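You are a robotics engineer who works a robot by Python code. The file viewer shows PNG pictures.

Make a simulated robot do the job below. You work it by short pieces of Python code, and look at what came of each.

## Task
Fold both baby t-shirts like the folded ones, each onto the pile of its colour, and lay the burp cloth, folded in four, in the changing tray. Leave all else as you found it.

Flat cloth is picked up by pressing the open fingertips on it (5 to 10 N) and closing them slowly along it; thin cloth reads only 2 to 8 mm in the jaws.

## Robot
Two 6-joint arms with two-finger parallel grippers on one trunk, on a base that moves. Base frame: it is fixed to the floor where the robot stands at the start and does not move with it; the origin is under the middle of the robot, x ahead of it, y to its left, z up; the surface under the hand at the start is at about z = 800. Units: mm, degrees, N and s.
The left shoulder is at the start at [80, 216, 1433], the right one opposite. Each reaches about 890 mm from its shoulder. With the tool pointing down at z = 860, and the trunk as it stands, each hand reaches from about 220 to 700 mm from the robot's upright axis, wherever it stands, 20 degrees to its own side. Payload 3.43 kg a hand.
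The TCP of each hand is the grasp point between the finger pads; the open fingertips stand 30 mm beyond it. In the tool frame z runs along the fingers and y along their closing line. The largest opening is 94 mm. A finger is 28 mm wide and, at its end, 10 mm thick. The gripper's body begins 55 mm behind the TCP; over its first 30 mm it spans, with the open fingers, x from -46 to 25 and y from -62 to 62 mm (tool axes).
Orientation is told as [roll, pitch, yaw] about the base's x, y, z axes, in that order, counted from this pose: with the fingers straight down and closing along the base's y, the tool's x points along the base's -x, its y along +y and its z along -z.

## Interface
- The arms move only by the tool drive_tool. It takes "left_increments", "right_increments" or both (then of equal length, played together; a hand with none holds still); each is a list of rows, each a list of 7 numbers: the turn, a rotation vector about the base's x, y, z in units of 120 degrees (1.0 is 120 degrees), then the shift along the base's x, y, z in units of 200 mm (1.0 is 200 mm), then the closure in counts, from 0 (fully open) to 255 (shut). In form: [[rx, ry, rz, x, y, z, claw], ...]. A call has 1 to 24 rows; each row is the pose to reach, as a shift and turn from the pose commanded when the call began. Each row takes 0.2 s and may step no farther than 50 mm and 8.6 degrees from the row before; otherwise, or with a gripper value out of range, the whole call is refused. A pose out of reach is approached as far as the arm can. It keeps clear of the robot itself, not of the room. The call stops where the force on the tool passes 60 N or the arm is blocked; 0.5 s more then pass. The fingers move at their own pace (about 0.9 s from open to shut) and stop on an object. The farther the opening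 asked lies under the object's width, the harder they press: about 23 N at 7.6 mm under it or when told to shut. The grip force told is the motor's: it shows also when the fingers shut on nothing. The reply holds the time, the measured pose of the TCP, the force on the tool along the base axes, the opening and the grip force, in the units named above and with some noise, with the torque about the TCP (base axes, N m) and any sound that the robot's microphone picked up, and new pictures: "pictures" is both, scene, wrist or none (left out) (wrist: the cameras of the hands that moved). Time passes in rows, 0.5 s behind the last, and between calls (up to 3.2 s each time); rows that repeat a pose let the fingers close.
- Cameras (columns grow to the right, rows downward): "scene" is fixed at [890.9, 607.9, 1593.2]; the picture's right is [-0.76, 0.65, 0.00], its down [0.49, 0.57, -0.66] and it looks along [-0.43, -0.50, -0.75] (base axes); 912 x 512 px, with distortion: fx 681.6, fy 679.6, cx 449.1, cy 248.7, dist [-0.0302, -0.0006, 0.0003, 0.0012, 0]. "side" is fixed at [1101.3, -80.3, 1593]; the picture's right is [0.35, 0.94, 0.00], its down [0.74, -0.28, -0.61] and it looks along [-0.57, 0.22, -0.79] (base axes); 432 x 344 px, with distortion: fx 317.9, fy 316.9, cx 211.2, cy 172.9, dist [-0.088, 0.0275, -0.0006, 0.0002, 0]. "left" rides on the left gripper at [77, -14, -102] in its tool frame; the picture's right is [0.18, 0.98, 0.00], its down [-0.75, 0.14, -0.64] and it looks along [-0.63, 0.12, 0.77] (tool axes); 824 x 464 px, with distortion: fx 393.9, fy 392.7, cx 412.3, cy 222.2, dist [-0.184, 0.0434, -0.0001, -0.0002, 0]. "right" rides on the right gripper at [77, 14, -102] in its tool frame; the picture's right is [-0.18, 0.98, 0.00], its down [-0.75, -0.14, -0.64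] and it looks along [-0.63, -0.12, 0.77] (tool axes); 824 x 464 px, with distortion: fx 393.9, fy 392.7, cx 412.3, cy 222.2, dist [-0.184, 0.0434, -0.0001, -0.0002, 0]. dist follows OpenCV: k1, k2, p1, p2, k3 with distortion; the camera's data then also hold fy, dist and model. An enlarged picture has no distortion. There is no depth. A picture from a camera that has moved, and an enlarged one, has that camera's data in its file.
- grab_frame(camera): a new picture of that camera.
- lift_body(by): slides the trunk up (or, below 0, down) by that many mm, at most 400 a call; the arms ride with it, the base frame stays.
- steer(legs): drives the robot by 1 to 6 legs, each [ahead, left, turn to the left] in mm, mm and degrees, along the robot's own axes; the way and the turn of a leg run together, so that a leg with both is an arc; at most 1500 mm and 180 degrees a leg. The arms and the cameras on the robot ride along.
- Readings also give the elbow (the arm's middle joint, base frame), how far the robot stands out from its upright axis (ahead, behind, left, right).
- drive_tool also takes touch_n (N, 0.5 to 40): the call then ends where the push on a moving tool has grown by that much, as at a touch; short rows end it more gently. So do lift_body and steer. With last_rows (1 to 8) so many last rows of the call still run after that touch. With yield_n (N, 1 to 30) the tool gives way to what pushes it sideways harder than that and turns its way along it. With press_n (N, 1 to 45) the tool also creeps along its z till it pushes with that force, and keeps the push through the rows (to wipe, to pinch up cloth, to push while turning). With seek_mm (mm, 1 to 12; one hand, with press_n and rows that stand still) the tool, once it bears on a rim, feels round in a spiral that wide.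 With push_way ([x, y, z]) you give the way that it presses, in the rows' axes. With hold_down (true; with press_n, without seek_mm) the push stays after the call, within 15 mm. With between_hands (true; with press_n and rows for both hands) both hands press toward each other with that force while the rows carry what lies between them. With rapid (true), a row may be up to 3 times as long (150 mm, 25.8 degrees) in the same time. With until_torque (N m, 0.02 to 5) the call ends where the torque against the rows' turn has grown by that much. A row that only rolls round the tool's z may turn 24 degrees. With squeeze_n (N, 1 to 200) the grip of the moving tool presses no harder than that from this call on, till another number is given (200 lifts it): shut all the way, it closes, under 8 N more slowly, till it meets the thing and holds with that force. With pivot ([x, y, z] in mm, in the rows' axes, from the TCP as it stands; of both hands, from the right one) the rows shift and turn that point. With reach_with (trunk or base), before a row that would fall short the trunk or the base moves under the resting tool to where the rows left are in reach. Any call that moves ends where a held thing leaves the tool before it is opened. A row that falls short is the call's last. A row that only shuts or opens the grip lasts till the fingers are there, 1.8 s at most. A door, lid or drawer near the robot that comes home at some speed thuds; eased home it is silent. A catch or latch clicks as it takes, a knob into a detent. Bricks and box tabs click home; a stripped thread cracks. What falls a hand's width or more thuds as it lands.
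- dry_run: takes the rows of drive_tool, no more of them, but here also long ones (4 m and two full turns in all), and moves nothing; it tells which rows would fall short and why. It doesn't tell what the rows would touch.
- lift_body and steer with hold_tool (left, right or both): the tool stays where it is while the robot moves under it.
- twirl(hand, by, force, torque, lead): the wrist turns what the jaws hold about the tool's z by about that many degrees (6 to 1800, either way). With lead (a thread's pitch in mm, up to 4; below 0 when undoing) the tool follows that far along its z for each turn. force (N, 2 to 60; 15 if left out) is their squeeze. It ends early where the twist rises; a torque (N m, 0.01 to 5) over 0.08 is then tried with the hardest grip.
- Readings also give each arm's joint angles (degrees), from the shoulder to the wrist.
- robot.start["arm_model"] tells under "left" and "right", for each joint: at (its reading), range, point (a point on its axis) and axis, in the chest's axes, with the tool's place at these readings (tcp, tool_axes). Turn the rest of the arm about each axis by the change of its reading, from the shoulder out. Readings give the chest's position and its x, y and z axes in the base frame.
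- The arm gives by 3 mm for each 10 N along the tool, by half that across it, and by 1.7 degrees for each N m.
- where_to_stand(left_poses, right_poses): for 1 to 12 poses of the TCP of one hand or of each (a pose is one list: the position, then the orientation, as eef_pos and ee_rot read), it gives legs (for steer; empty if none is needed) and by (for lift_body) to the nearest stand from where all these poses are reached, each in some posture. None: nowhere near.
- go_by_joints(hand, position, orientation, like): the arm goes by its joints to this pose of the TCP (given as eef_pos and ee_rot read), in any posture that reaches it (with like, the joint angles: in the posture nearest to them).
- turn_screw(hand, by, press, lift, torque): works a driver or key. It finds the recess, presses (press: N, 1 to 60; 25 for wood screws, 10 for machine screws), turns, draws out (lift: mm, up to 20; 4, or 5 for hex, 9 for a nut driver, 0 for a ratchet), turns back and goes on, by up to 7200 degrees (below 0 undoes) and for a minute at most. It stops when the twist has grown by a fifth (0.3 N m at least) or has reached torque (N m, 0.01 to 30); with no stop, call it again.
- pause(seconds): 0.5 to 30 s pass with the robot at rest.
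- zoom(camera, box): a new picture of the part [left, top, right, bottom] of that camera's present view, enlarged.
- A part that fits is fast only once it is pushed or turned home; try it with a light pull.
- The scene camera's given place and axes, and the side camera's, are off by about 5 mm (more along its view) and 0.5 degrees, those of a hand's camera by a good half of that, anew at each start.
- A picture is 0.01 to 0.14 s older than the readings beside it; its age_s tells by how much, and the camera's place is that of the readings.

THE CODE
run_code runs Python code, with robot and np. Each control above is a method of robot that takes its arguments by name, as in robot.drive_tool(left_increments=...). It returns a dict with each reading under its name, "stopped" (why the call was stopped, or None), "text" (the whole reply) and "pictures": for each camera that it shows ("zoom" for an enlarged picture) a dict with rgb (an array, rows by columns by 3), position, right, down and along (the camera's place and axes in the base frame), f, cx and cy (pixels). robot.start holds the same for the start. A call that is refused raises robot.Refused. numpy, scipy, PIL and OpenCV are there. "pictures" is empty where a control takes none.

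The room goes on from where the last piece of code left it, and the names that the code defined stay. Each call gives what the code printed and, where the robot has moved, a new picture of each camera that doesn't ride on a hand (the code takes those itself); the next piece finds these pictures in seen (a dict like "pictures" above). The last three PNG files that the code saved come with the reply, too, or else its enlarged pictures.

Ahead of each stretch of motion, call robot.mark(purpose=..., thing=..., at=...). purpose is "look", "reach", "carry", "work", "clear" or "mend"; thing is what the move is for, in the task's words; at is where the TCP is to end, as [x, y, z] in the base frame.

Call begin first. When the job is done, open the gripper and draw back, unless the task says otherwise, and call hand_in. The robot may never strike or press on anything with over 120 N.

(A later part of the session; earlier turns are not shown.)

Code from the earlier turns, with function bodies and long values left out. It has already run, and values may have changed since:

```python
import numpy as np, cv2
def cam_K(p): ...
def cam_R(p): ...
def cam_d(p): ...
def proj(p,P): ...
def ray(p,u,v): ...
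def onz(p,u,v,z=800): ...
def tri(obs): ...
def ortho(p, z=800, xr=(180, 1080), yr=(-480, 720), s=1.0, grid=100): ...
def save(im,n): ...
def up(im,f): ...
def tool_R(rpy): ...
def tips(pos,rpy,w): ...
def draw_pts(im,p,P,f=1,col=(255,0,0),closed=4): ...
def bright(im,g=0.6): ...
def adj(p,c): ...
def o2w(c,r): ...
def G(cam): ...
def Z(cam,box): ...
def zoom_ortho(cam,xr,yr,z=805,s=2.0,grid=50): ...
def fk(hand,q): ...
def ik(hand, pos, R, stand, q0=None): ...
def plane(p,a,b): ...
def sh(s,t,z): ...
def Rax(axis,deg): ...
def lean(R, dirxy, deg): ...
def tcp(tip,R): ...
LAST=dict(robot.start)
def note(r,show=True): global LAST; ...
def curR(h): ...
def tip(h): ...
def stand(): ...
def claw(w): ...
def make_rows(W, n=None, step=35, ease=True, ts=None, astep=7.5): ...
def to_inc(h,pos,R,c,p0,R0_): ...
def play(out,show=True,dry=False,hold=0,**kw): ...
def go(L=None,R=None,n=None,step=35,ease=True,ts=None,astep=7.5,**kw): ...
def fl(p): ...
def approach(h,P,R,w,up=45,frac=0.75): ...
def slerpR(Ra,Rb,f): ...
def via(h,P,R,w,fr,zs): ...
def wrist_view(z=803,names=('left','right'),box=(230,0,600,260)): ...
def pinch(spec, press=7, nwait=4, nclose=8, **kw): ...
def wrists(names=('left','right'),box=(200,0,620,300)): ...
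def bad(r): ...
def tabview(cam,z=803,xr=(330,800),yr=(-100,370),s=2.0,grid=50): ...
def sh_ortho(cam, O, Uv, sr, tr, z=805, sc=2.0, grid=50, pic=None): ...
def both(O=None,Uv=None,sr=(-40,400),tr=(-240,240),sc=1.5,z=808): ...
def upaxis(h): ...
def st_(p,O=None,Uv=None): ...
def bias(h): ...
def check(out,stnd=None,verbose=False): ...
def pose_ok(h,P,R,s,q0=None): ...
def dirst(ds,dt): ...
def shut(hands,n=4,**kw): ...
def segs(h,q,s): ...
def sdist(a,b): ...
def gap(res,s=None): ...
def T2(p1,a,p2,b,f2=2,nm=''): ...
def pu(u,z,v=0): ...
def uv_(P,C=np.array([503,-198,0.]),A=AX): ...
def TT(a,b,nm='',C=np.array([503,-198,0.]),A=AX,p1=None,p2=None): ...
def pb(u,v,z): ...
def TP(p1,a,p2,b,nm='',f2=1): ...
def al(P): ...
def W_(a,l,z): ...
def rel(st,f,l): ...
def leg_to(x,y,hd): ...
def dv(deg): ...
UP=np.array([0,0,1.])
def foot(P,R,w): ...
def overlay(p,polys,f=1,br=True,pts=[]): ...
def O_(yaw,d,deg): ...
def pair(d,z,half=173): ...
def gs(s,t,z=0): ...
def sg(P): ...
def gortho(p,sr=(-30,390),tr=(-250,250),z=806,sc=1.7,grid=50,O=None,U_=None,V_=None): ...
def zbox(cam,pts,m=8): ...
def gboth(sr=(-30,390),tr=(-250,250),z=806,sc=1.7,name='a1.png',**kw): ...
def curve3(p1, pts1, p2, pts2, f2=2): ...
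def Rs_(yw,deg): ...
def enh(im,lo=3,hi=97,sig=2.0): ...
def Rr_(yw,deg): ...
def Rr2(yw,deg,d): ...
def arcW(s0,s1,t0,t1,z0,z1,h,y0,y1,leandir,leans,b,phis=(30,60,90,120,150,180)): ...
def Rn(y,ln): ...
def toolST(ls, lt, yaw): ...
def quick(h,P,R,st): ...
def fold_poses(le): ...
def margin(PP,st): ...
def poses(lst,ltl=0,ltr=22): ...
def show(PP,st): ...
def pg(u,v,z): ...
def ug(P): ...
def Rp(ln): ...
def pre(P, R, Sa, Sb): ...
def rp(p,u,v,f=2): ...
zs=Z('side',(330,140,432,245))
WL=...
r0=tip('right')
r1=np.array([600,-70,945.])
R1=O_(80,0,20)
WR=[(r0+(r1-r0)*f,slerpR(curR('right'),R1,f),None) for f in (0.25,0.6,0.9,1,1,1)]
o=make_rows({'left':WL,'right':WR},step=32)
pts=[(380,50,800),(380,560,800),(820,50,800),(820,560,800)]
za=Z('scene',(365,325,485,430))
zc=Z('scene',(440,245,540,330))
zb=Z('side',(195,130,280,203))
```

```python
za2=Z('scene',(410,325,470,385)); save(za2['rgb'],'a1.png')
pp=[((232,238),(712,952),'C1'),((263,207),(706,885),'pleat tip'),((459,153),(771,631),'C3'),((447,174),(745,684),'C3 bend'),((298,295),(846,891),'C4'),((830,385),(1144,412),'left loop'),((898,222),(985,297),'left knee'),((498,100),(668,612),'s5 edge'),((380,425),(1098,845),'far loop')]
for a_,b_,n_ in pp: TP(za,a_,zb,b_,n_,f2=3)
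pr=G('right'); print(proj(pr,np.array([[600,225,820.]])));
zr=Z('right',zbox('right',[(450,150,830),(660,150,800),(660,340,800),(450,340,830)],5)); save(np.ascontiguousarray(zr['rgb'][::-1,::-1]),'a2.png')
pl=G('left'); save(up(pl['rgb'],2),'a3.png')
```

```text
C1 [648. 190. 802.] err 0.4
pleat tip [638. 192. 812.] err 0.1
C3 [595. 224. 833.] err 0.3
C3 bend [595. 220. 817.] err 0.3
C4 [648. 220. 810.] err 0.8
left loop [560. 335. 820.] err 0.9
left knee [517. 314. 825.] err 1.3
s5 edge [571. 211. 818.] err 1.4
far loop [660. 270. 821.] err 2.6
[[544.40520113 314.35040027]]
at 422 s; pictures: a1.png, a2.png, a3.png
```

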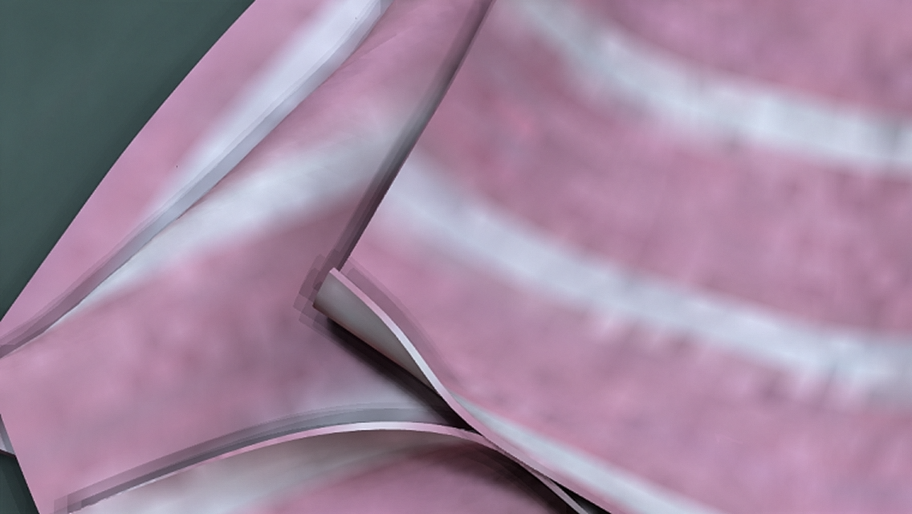

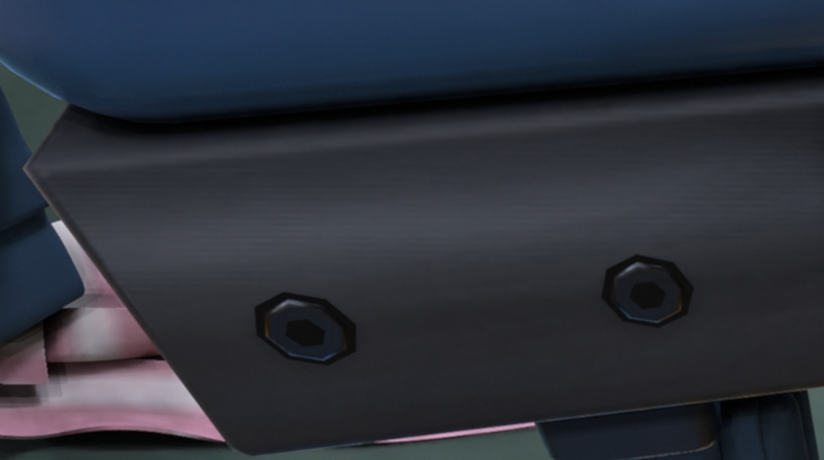

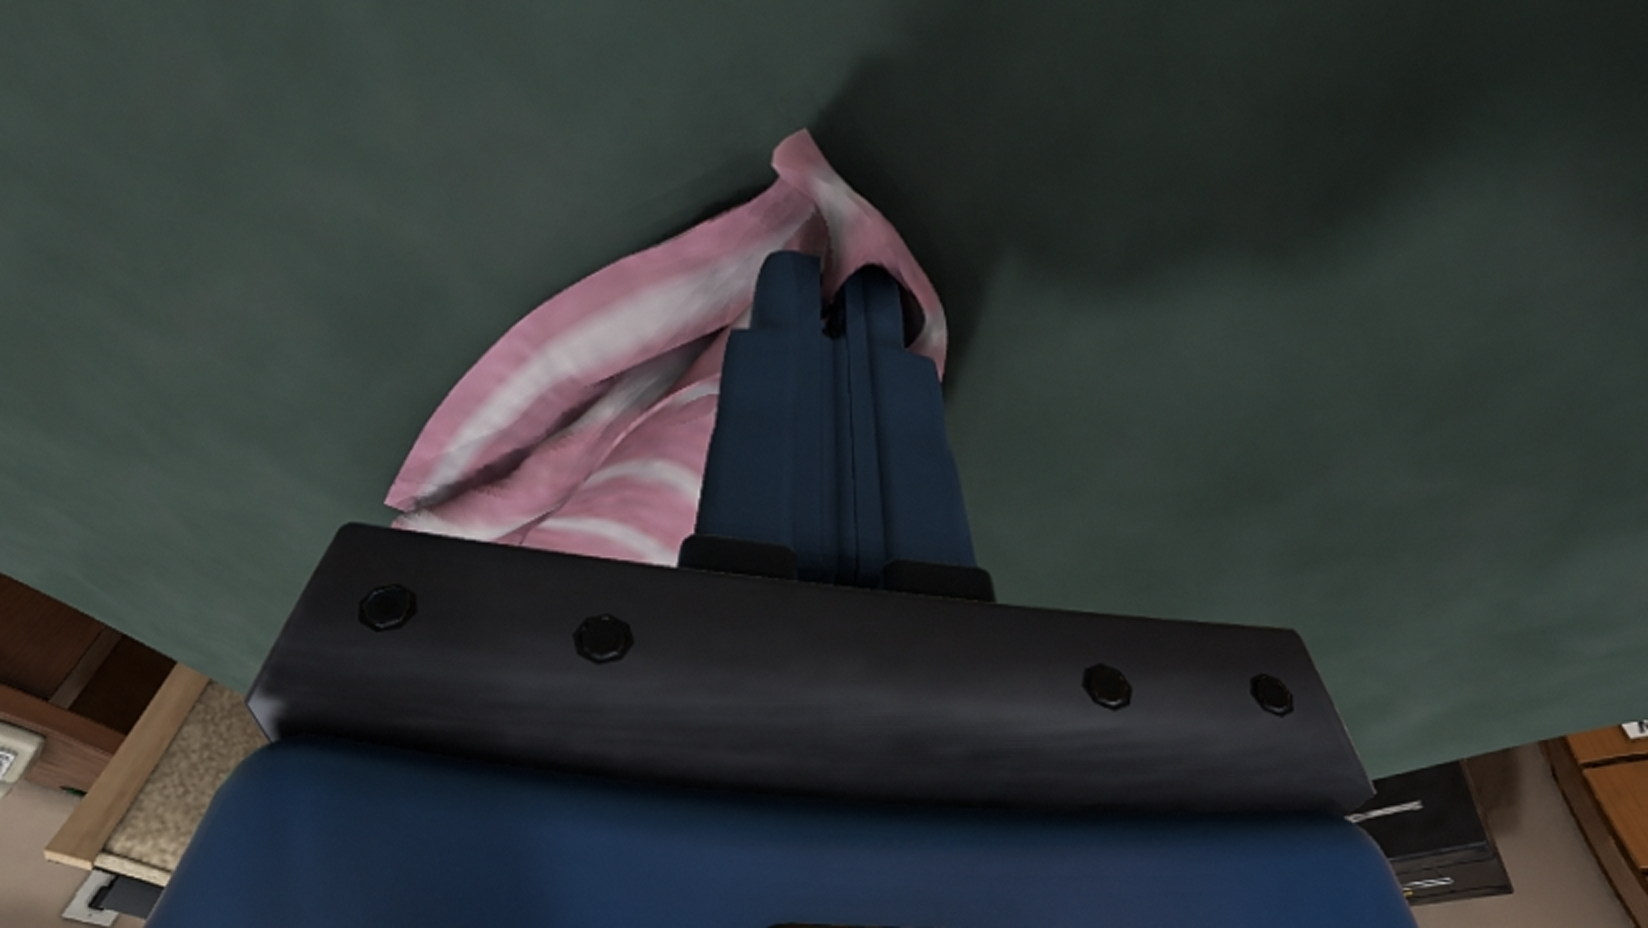

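```python
arc=curve3(za,[(298,295),(350,268),(420,248),(490,241),(540,249)],zb,[(846,891),(841,800),(845,720),(862,660),(890,618),(910,603)],f2=3); print(arc.round())
edge=curve3(za,[(459,153),(490,185),(520,222),(560,255),(620,295)],zb,[(771,631),(810,620),(860,613),(905,603),(960,575),(1020,535)],f2=3); print(edge.round())
def gp(PL,RL,PR,RR,s=None):
    s=s or stand()
    ql,el,_=ik('left',tcp(PL,RL),RL,s,np.array(LAST['left_joint angles'],float)); qr,er,_=ik('right',tcp(PR,RR),RR,s,np.array(LAST['right_joint angles'],float))
    g=min(sdist(a,b) for a in segs('left',ql,s) for b in segs('right',qr,s))
    return ql.round(0),round(el,1),qr.round(0),round(er,1),round(g)
PL=tip('left')
for ll in (20,30,40):
  for lr in (10,20,30):
    print(ll,lr,gp(PL,O_(50,-80,ll),np.array([596,228,820.]),O_(95,95,lr)))
```

```text
[[647. 220. 812.]
 [633. 225. 817.]
 [616. 234. 819.]
 [601. 245. 821.]
 [595. 259. 827.]]
[[594. 224. 833.]
 [593. 236. 829.]
 [593. 248. 826.]
 [588. 259. 818.]
 [579. 274. 806.]]
20 10 (array([-31., -12.,   0., 113.,  15., -88.,  81.]), 0.0, array([-28.,  17.,   0.,  78.,   9., -91., -64.]), 0.0, 25)
20 20 (array([-31., -12.,   0., 113.,  15., -88.,  81.]), 0.0, array([-24.,  15.,   0.,  80.,  19., -88., -69.]), 0.0, 25)
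20 30 (array([-31., -12.,   0., 113.,  15., -88.,  81.]), 0.0, array([-19.,  13.,   0.,  79.,  29., -84., -75.]), 0.0, 29)
30 10 (array([-25., -16.,   0., 113.,  25., -81.,  72.]), 0.0, array([-28.,  17.,   0.,  78.,   9., -91., -64.]), 0.0, 25)
30 20 (array([-25., -16.,   0., 113.,  25., -81.,  72.]), 0.0, array([-24.,  15.,   0.,  80.,  19., -88., -69.]), 0.0, 29)
30 30 (array([-25., -16.,   0., 113.,  25., -81.,  72.]), 0.0, array([-19.,  13.,   0.,  79.,  29., -84., -75.]), 0.0, 35)
40 10 (array([-18., -18.,   0., 111.,  37., -76.,  62.]), 0.0, array([-28.,  17.,   0.,  78.,   9., -91., -64.]), 0.0, 29)
40 20 (array([-18., -18.,   0., 111.,  37., -76.,  62.]), 0.0, array([-24.,  15.,   0.,  80.,  19., -88., -69.]), 0.0, 35)
40 30 (array([-18., -18.,   0., 111.,  37., -76.,  62.]), 0.0, array([-19.,  13.,   0.,  79.,  29., -84., -75.]), 0.0, 43)
at 422 s; pictures: none, as the robot has not moved
```

```python
RL2=O_(30,-70,25); RR3=O_(95,80,12); P3=np.array([595,229,0.])
print(gp(PL,RL2,P3+UP*820,RR3))
o=make_rows({'left':[(PL,RL2,None),(PL,RL2,None)],'right':[(np.array([615,130,905.]),O_(90,50,18),26),(P3+UP*856,RR3,24)]},step=32)
res=check(o); gap(res); rd=play(o,dry=True)
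s=stand(); A=segs('left',res['left'][-1],s); B=segs('right',res['right'][-1],s)
print(np.array([[sdist(a,b) for b in B] for a in A]).round())
```

```text
(array([-31., -16.,   0., 115.,  16., -80.,  59.]), 0.0, array([-28.,  15.,   0.,  81.,   9., -88., -64.]), 0.0, 37)
left err 0.0 min [-47. -16.   0. 111.  -7. -97.  59.] max [-31.  -7.   0. 115.  16. -80.  92.] elbow z 1028.0
right err 0.0 min [ -28.   -0.    0.   87.    2. -103.  -82.] max [  4.  15.   0. 122.   9. -95. -63.] elbow z 1030.0
arm gap [126 123 121 112  99  87  76  65  53  43  37  36]
dry 12 rows: every row is in reach
[[305. 320. 394. 385. 438. 459.]
 [154.  66. 101.  92. 151. 162.]
 [145.  63.  83.  51. 108. 119.]
 [136.  58.  70.  36.  94.  89.]
 [181. 119. 115.  77. 127. 138.]
 [100.  72. 161. 131. 190. 176.]]
at 422 s; pictures: scene, side
```

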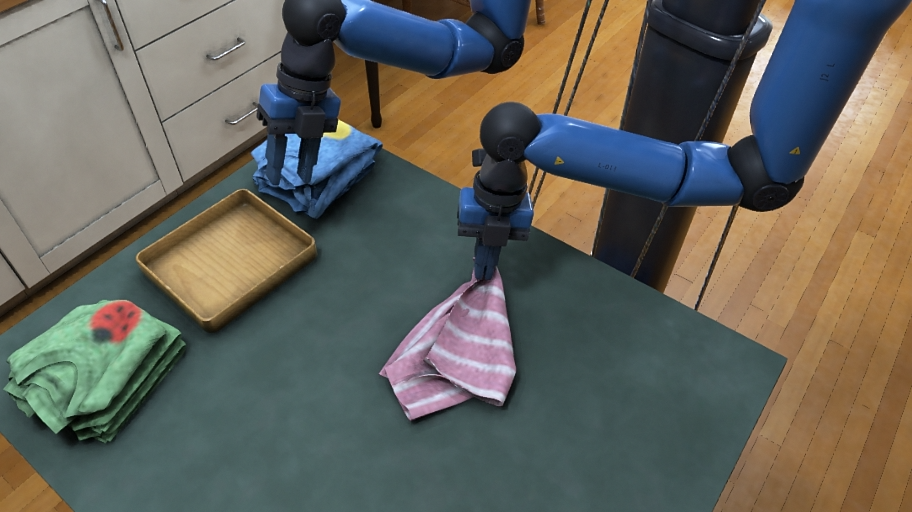

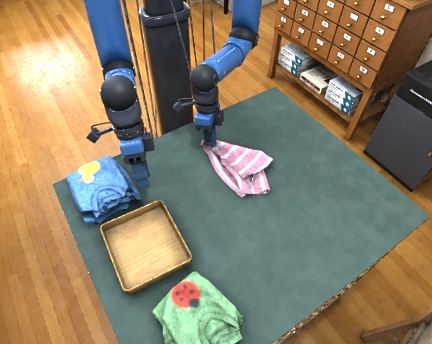

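```python
robot.mark(purpose='reach',thing='burp cloth (second corner)',at=[float(x) for x in tcp(P3+UP*819,RR3)])
r=play(o)
pr=G('right'); zr=Z('right',(300,20,540,180))
save(overlay(zr,foot(P3+UP*819,RR3,24),f=2,br=False,pts=[(595,224,833),(595,220,817)]),'a1.png')
za=Z('scene',(365,300,485,420)); save(overlay(za,foot(P3+UP*819,RR3,24),f=1,br=False,pts=[(595,224,833)]),'a2.png')
zb=Z('side',(205,145,280,203)); save(overlay(zb,foot(P3+UP*819,RR3,24),f=3,br=False,pts=[(595,224,833)]),'a3.png')
```

```text
t 425.3 stopped: None
  left tip [439.8 168.7 835.5] rot [-24.8, 4.0, 29.5] F [-0.2, 0.9, 0.2] w 2.6 g 23.8
  right tip [596.9 230.7 856.4] rot [-3.5, -11.4, 95.3] F [-0.2, -0.2, -0.1] w 24.0 g 0.1
  | left joints allow a turn about the tool's z of: [230.0, -110.0] | right joints allow a turn about the tool's z of: [230.0, -110.0]
at 425 s; pictures: scene, side, a1.png, a2.png, a3.png
```

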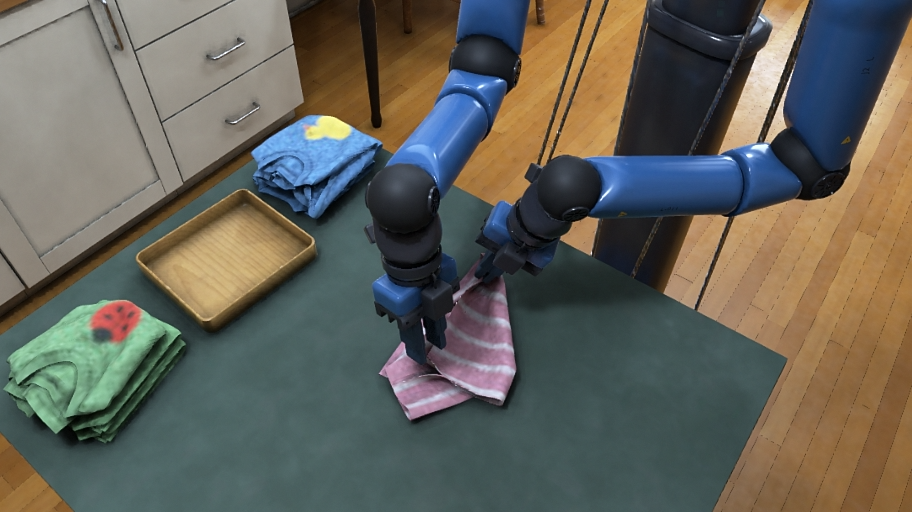

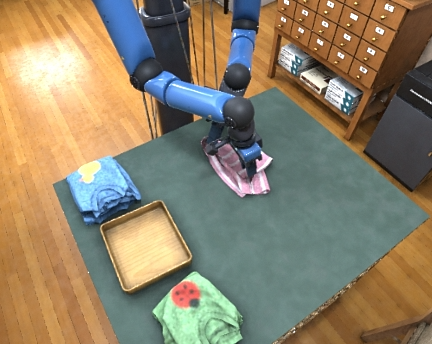

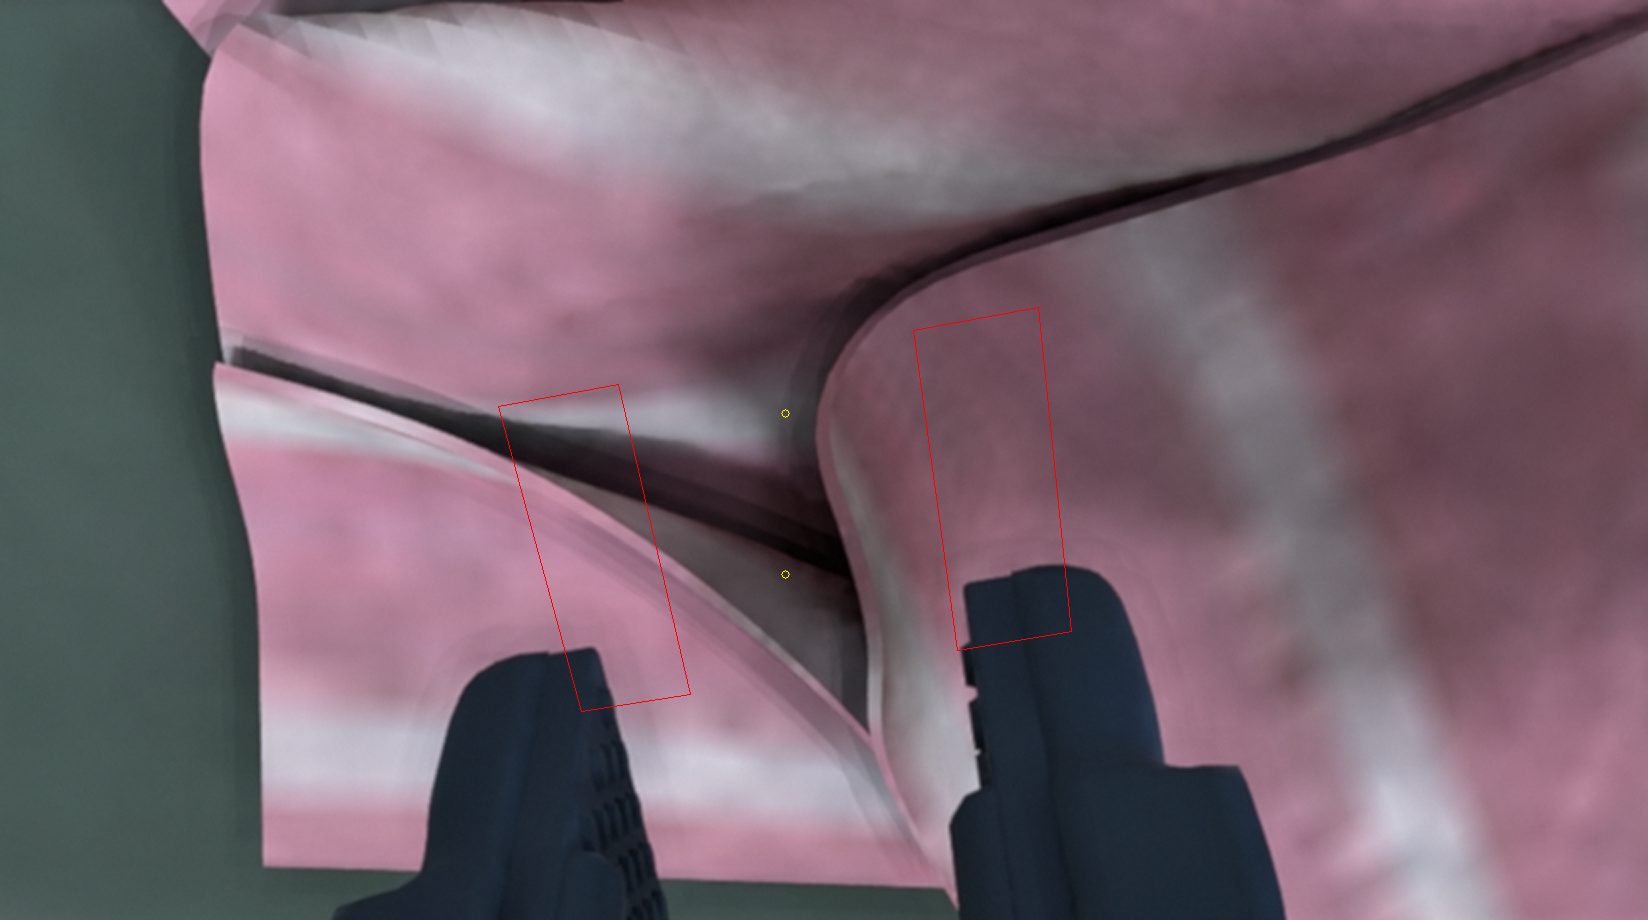

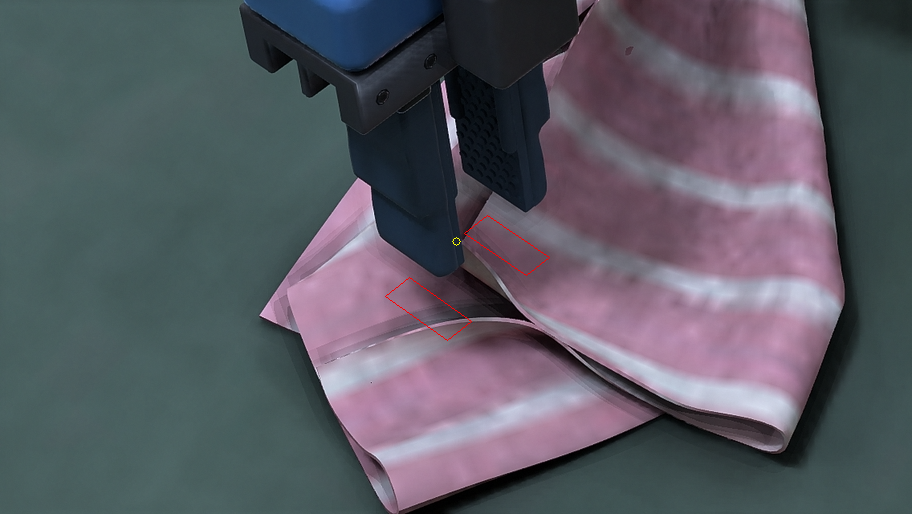

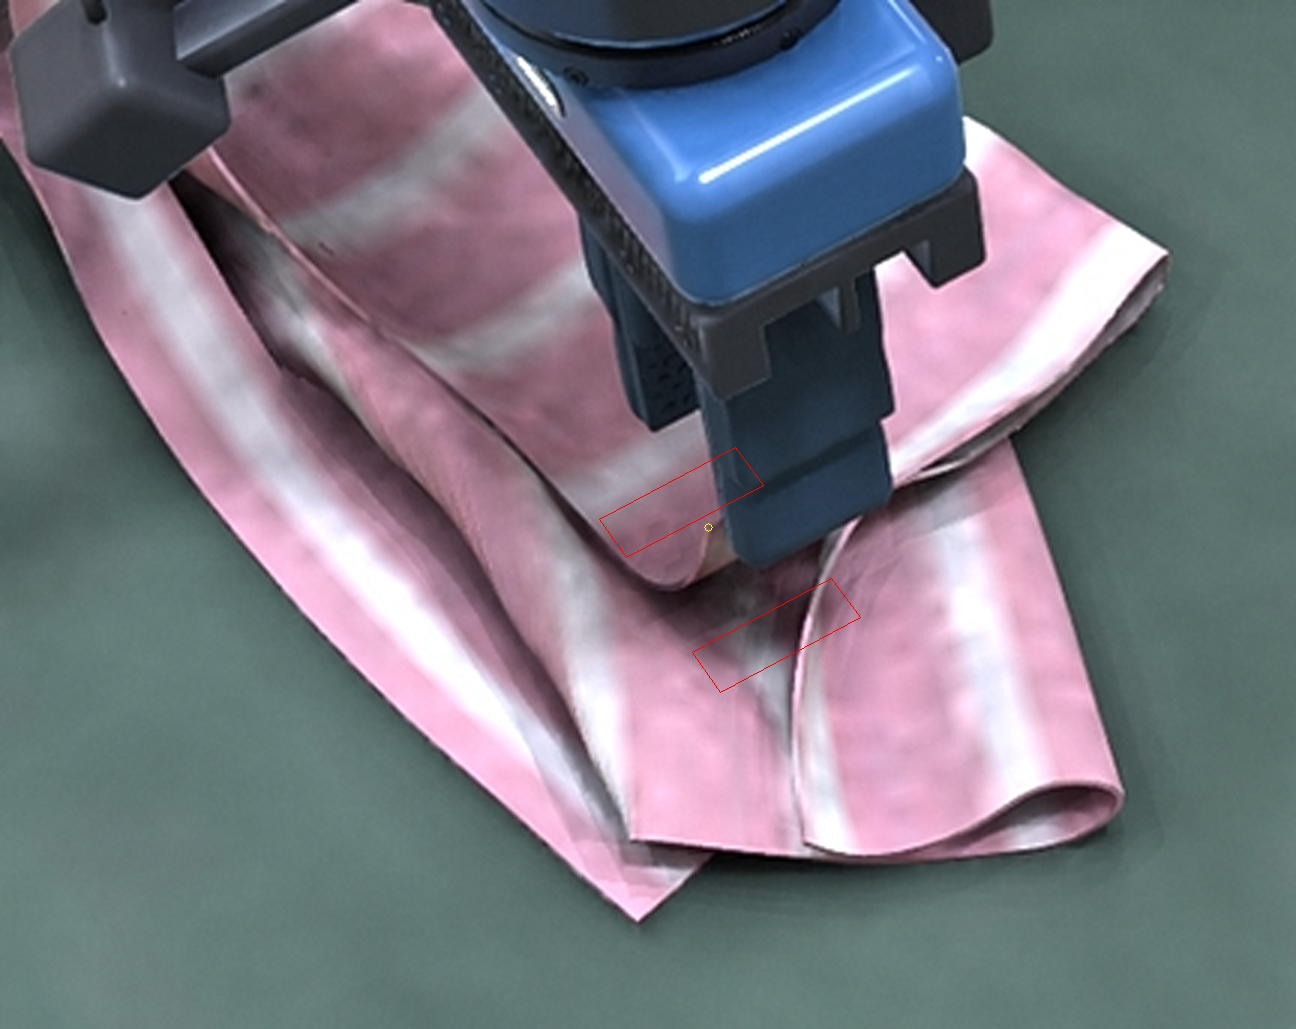

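```python
P3=np.array([588.5,225,0.]); RR3=O_(97,85,10)
r=go(R=[(P3+UP*835,RR3,22),(P3+UP*818,None,22)],n=5)
print(LAST['right_ft_force'])
r=play(make_rows({'right':[(P3+UP*818+np.array([1.5,0,0]),RR3,0)]},n=4,ease=False),hold=2)
zr=Z('right',(300,40,540,200)); save(up(zr['rgb'],2),'a1.png')
za=Z('scene',(365,300,485,420)); save(za['rgb'],'a2.png')
```

```text
t 426.9 stopped: None
  left tip [439.8 168.9 835.5] rot [-24.7, 4.0, 29.5] F [0.5, -0.6, 1.2] w 2.6 g 23.2
  right tip [588.2 223.9 817.6] rot [-1.6, -9.7, 97.4] F [0.5, 0.2, 0.3] w 22.0 g 0.1
  | right joints allow a turn about the tool's z of: [230.0, -100.0]
[0.5, 0.2, 0.3]
t 428.2 stopped: None
  left tip [439.9 168.8 835.5] rot [-24.8, 4.0, 29.5] F [1.2, 0.0, -0.1] w 2.6 g 23.1
  right tip [589.  223.8 818.1] rot [-2.2, -9.7, 97.2] F [-1.5, 0.3, -0.4] w 2.1 g 23.4
  | right joints allow a turn about the tool's z of: [230.0, -100.0]
at 428 s; pictures: scene, side, a1.png, a2.png
```

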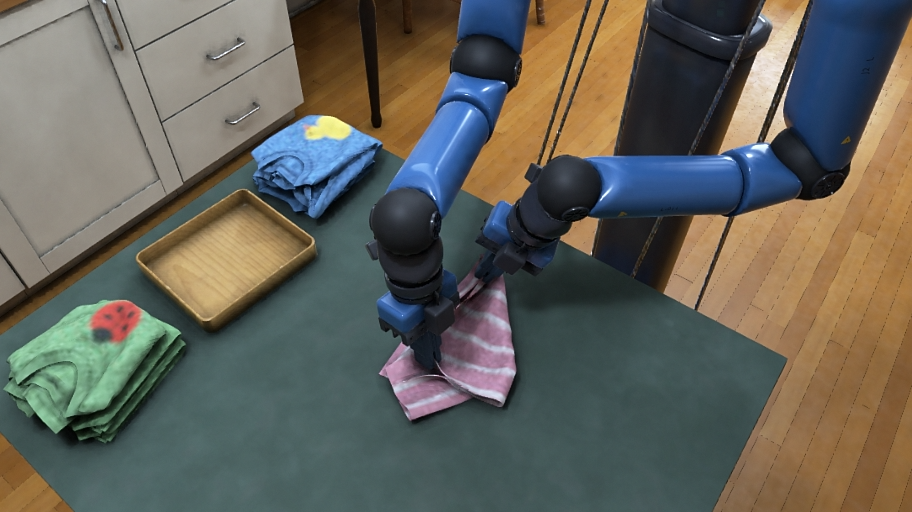

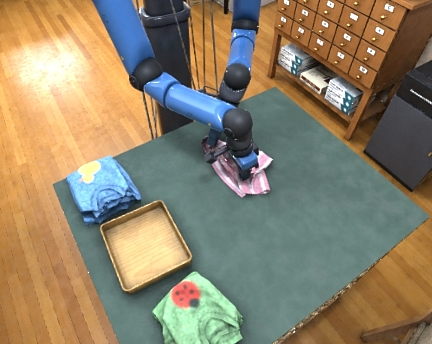

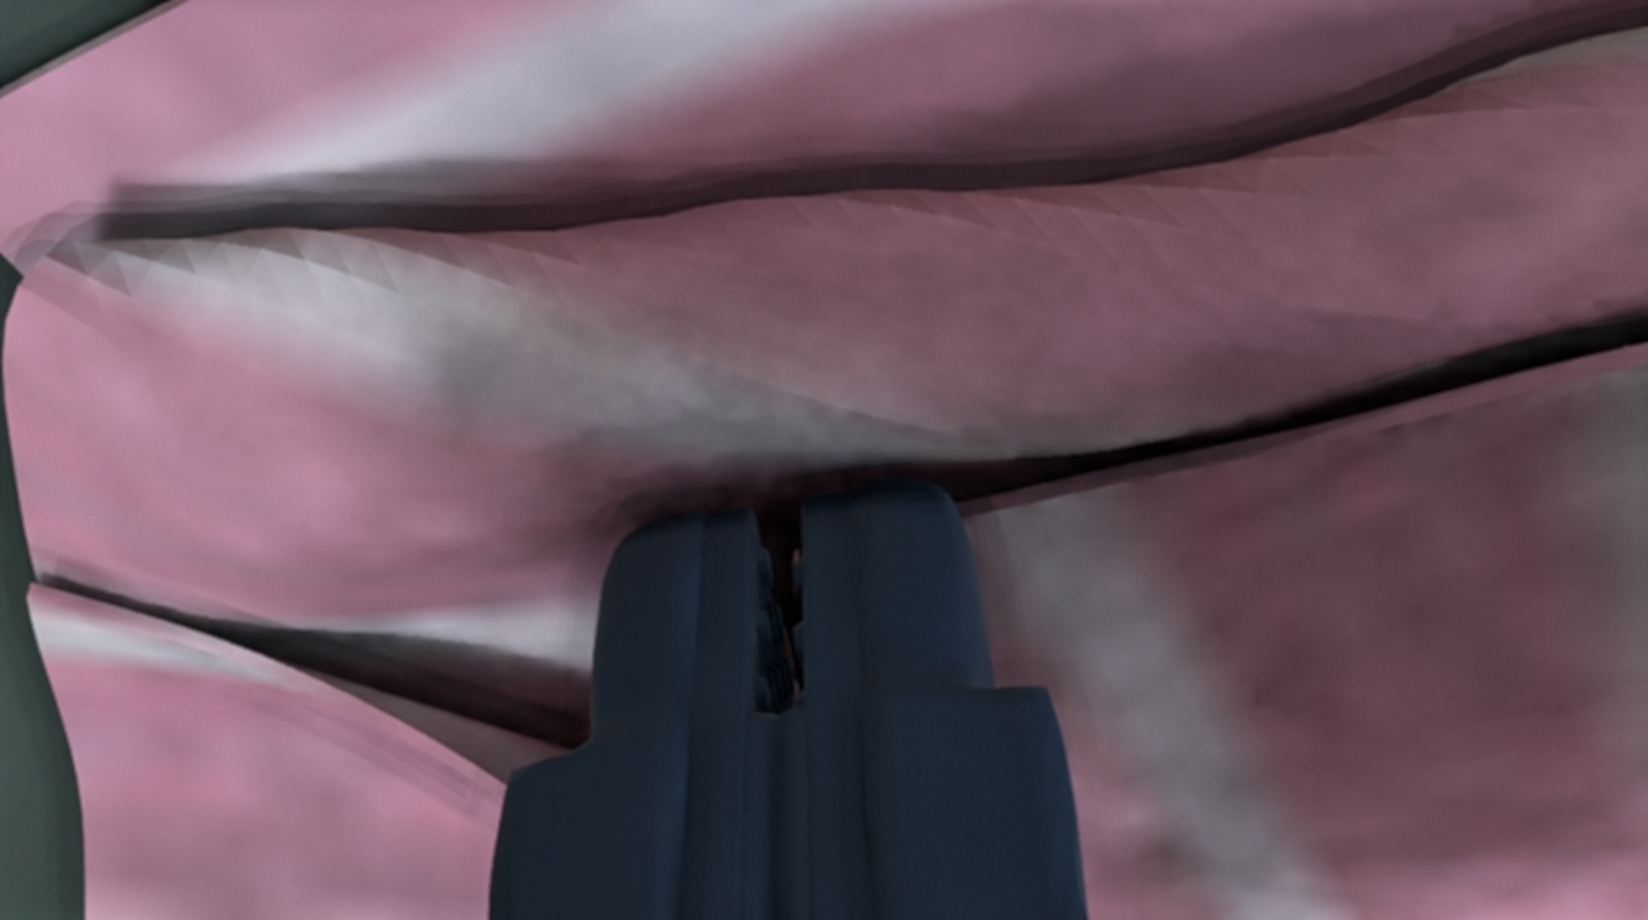

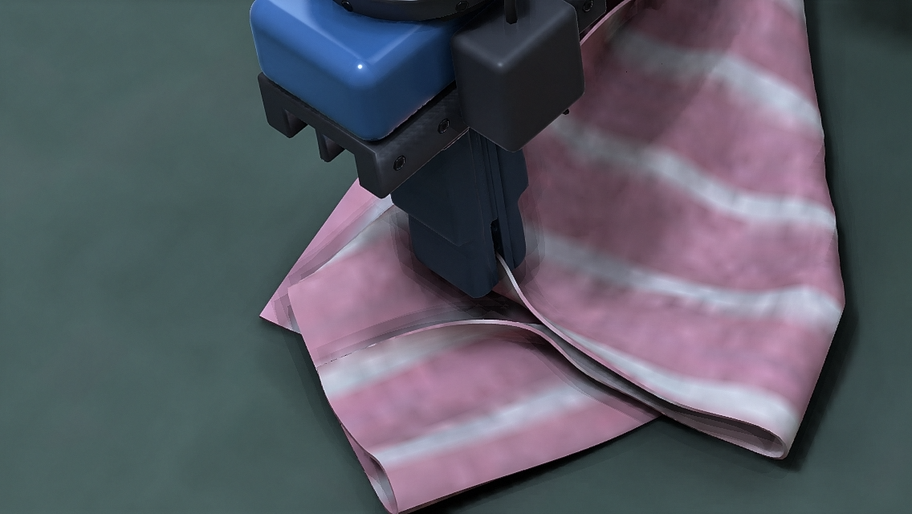

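```python
S6=(*stand()[:3],1507.0)
A_=lambda *x: np.array(x,float)
WL=[(A_(480,290,975),O_(10,-45,28),None),(A_(570,290,1030),O_(-5,-35,38),None),(A_(650,270,1080),O_(-15,-28,45),None),(A_(690,265,1115),O_(-20,-22,47),None)]
WR=[(A_(600,185,975),O_(40,60,25),None),(A_(620,138,1030),O_(-25,42,38),None),(A_(660,110,1080),O_(-85,30,45),None),(A_(690,103,1115),O_(-125,24,47),None)]
for a,b in zip(WL,WR): print(np.linalg.norm(a[0]-b[0]).round(), gp(a[0],a[1],b[0],b[1],S6))
print(np.linalg.norm(tip('left')-tip('right')))
```

```text
159.0 (array([ -6., -22.,   0., 123.,  18., -80.,  14.]), 0.0, array([-21.,   4.,   0., 100.,  15., -84., -16.]), 0.0, 83)
160.0 (array([ -4., -13.,   0., 122.,  20., -77.,  -2.]), 0.0, array([-14.,  -4.,   0., 113.,  16., -75.,  42.]), 0.0, 100)
160.0 (array([ -8.,  -3.,   0., 118.,  16., -73.,  -7.]), 0.0, array([-11.,  -2.,   0., 118.,  12., -72.,  99.]), 0.0, 80)
162.0 (array([-11.,   3.,   0., 117.,  10., -74., -10.]), 0.0, array([ -29.,   -6.,    0.,  113.,  -33.,  -53., -172.]), 108.9, 49)
159.8286241531347
at 428 s; pictures: none, as the robot has not moved
```

```python
robot.mark(purpose='work',thing='burp cloth (lift by two corners to spread it)',at=[float(x) for x in tcp(*WR[-1][:2])])
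r=note(robot.lift_body(by=113)); print(stand())
o=make_rows({'left':WL,'right':WR},step=30,astep=8.2)
gap(check(o)); rd=play(o,dry=True)
za=Z('scene',(330,200,560,440)); save(za['rgb'],'a1.png')
```

```text
t 430.1 stopped: None
  left tip [439.7 169.4 947.3] rot [-25.1, 4.4, 29.6] F [0.8, 1.2, -0.4] w 2.6 g 22.9
  right tip [589.6 223.6 931.4] rot [-2.2, -9.7, 97.2] F [-1.1, -0.7, 0.6] w 2.1 g 22.8
(112.3, 165.1, 2.1, 1504.9)
left err 0.0 min [-29. -22.   0. 116.  10. -81. -10.] max [ -4.   3.   0. 124.  20. -74.  56.] elbow z 1141.0
right err 0.0 min [-28.  -4.   0.  83.   8. -90. -63.] max [-11.  14.   0. 119.  18. -72. 140.] elbow z 1141.0
arm gap [ 35  37  44  53  64  73  80  83  86  89  92  95  98 102 105 101  97  93
  89  85  82  80  80  82  85  90  96  94  91]
dry 29 rows: right hand would fall short: row 20, 21, 22, 23, 24 (row 20: joint 6 at its end (1 is at the shoulder); short by 3.0 mm and 75.0 degrees; another posture of the arm reaches the last pose; with reach_with the robot looks for a place from which the rows are in reach)
at 431 s; pictures: scene, side, a1.png
```

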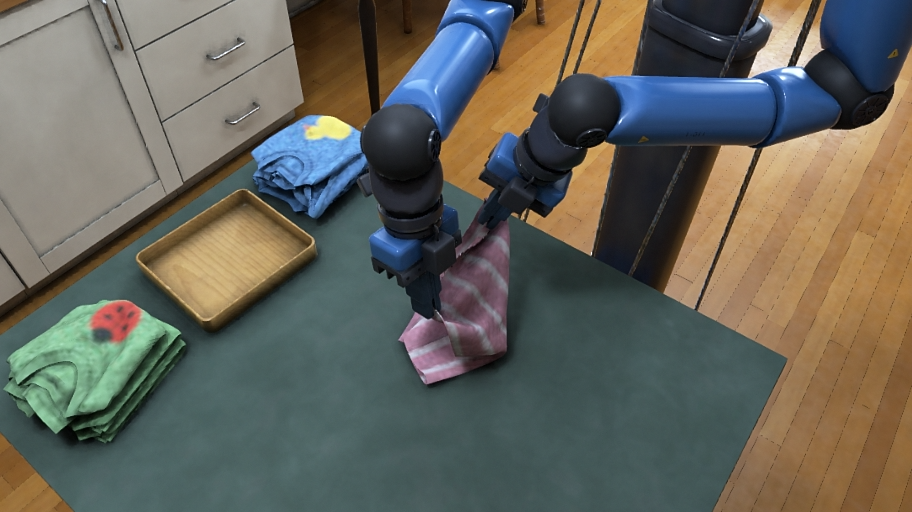

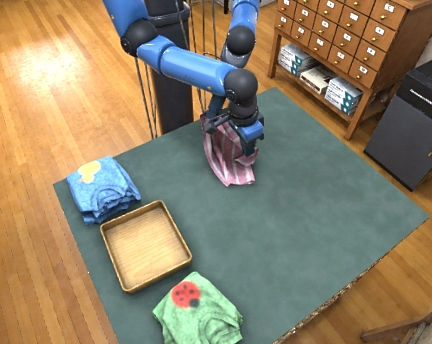

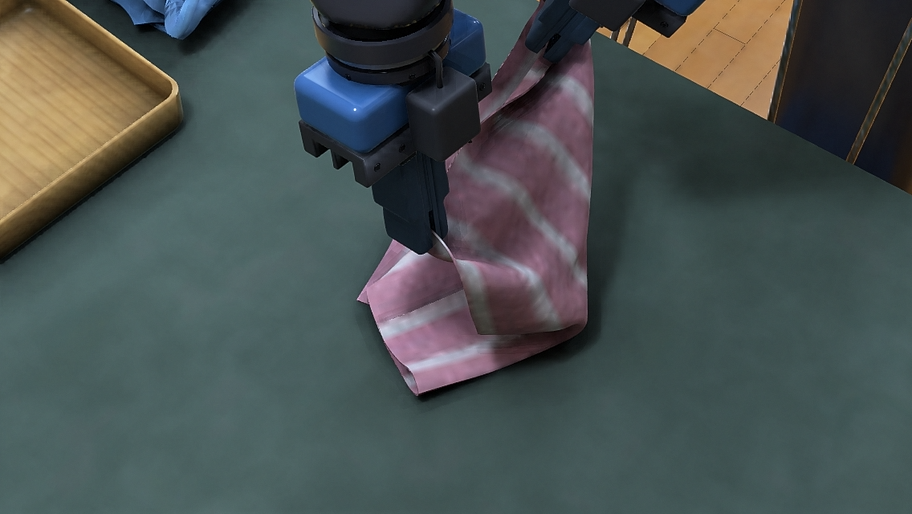

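```python
r=play(o)
pts=[(690,40,1130),(690,330,1130),(690,40,800),(690,330,800),(600,180,800)]
za=Z('scene',zbox('scene',pts,10)); zb=Z('side',zbox('side',pts,10))
save(za['rgb'],'a1.png'); save(up(zb['rgb'],3),'a2.png')
```

```text
t 433.9 stopped: None
  left tip [ 545.1  293.1 1014.8] rot [-22.1, -28.0, 4.6] F [-0.3, 0.6, -1.0] w 2.6 g 23.2
  right tip [ 612.   150.3 1014.6] rot [30.3, -19.2, -12.6] F [-0.5, -0.5, -0.1] w 2.1 g 23.0
  | left joints allow a turn about the tool's z of: [170.0, -170.0] | right joints allow a turn about the tool's z of: [140.0, -190.0]
t 437.4 stopped: None
  left tip [ 690.   264.6 1115.7] rot [-1.5, -46.9, -19.6] F [0.5, 0.0, 0.0] w 2.6 g 23.2
  right tip [ 689.   104.3 1114.7] rot [28.6, 38.8, -114.5] F [-0.1, 0.9, -0.1] w 2.1 g 23.1
  | left joints allow a turn about the tool's z of: [160.0, -180.0] | right joints allow a turn about the tool's z of: [30.0, -310.0]
at 438 s; pictures: scene, side, a1.png, a2.png
```

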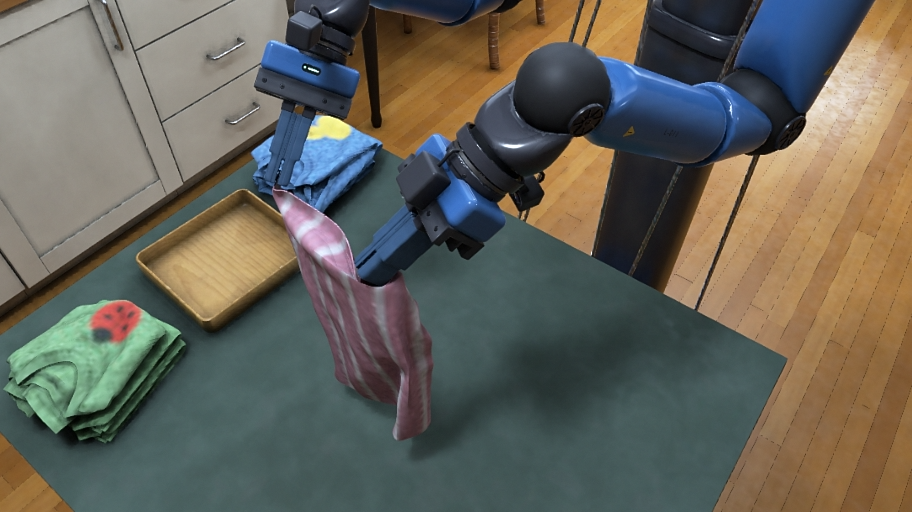

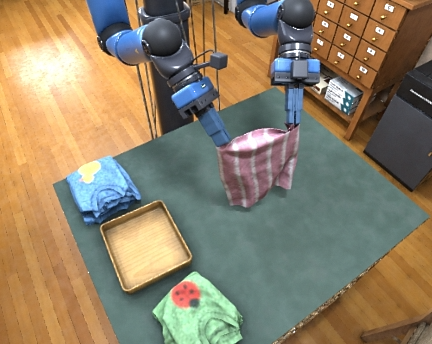

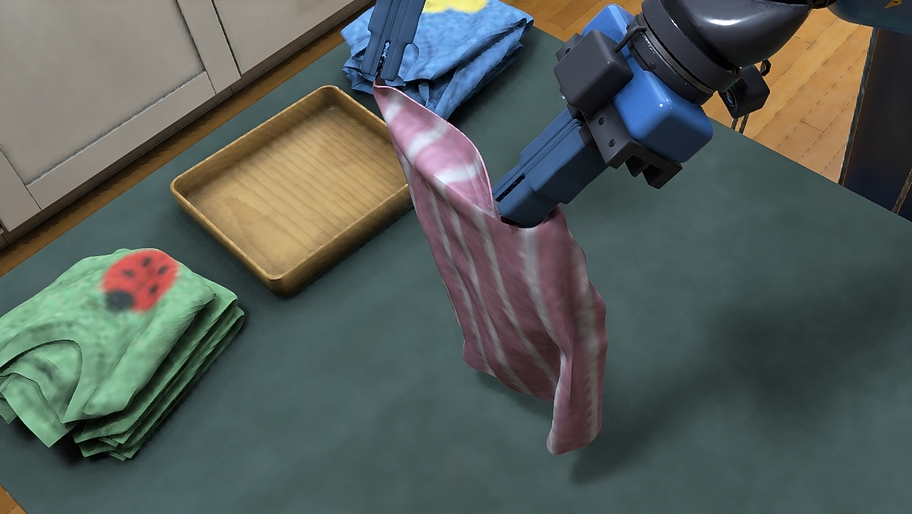

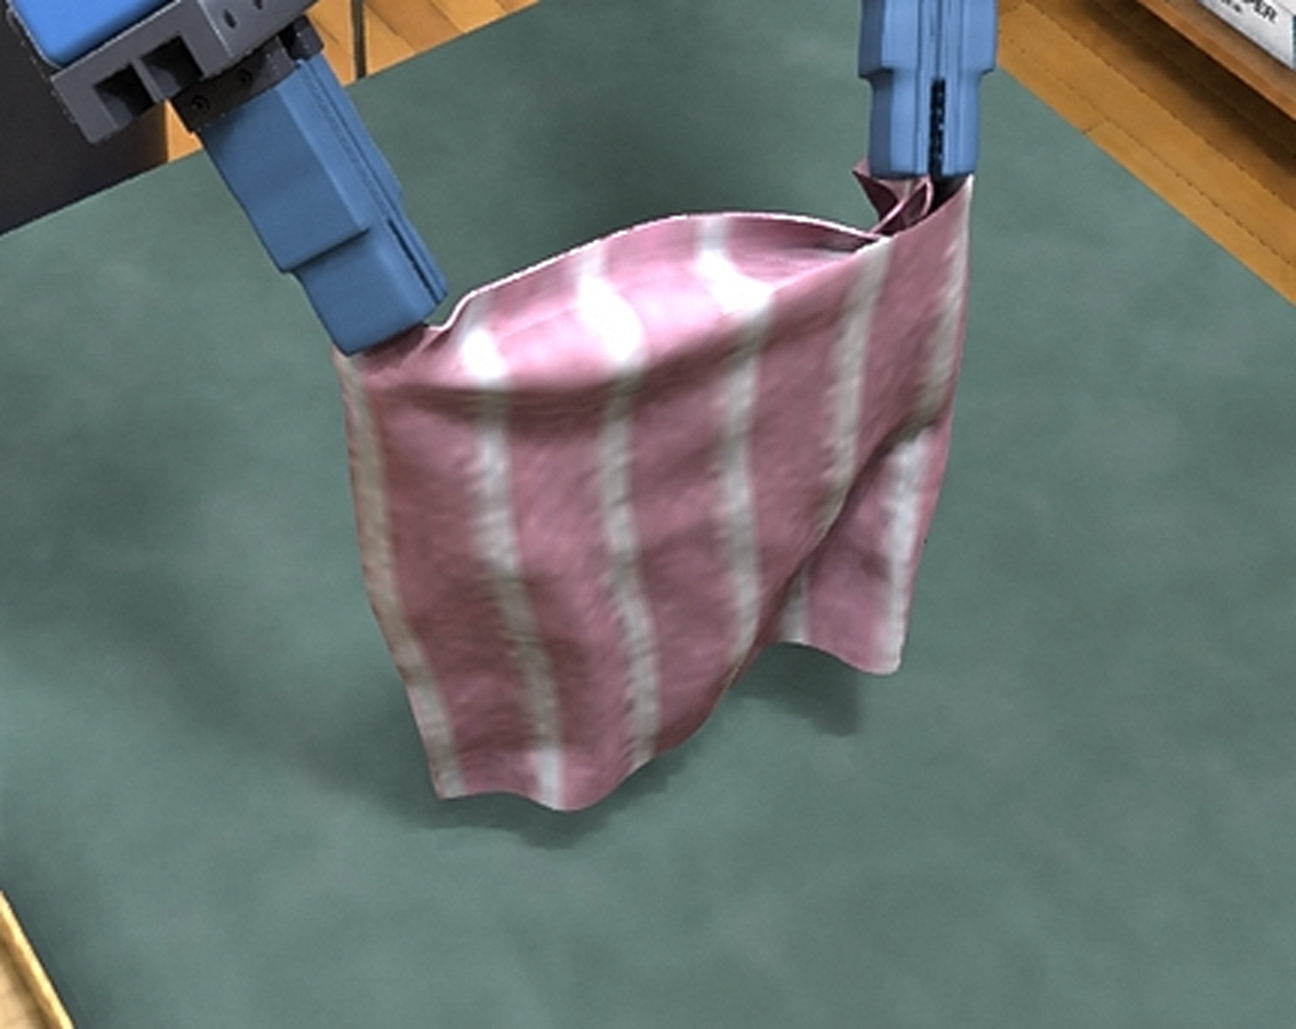

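```python
TP(za,(463,363),zb,(438,798),'C4',f2=3)
TP(za,(553,454),zb,(897,672),'bottom left bend',f2=3)
top=curve3(zb,[(x/3,y/3) for x,y in [(425,325),(470,293),(530,268),(595,242),(655,222),(715,213),(800,218),(880,238)]],za,[(375,84),(400,92),(430,110),(460,132),(480,158),(492,190),(497,215)],f2=1); print(top.round(), np.linalg.norm(np.diff(top,axis=0),axis=1).sum())
pl=G('left'); save(up(pl['rgb'],2)[::-1,::-1].copy(),'a1.png')
zb2=Z('side',(268,108,312,150)); save(up(zb2['rgb'],2),'a2.png')
pr=G('right'); save(up(pr['rgb'],2),'a3.png')
```

```text
C4 [680. 147. 803.] err 18.0
bottom left bend [704. 306. 865.] err 0.6
[[ 660.  126. 1074.]
 [ 673.  133. 1098.]
 [ 670.  153. 1098.]
 [ 668.  174. 1099.]
 [ 672.  191. 1105.]
 [ 674.  209. 1105.]
 [ 683.  233. 1102.]
 [ 695.  253. 1099.]] 155.4057489289852
at 439 s; pictures: a1.png, a2.png, a3.png
```

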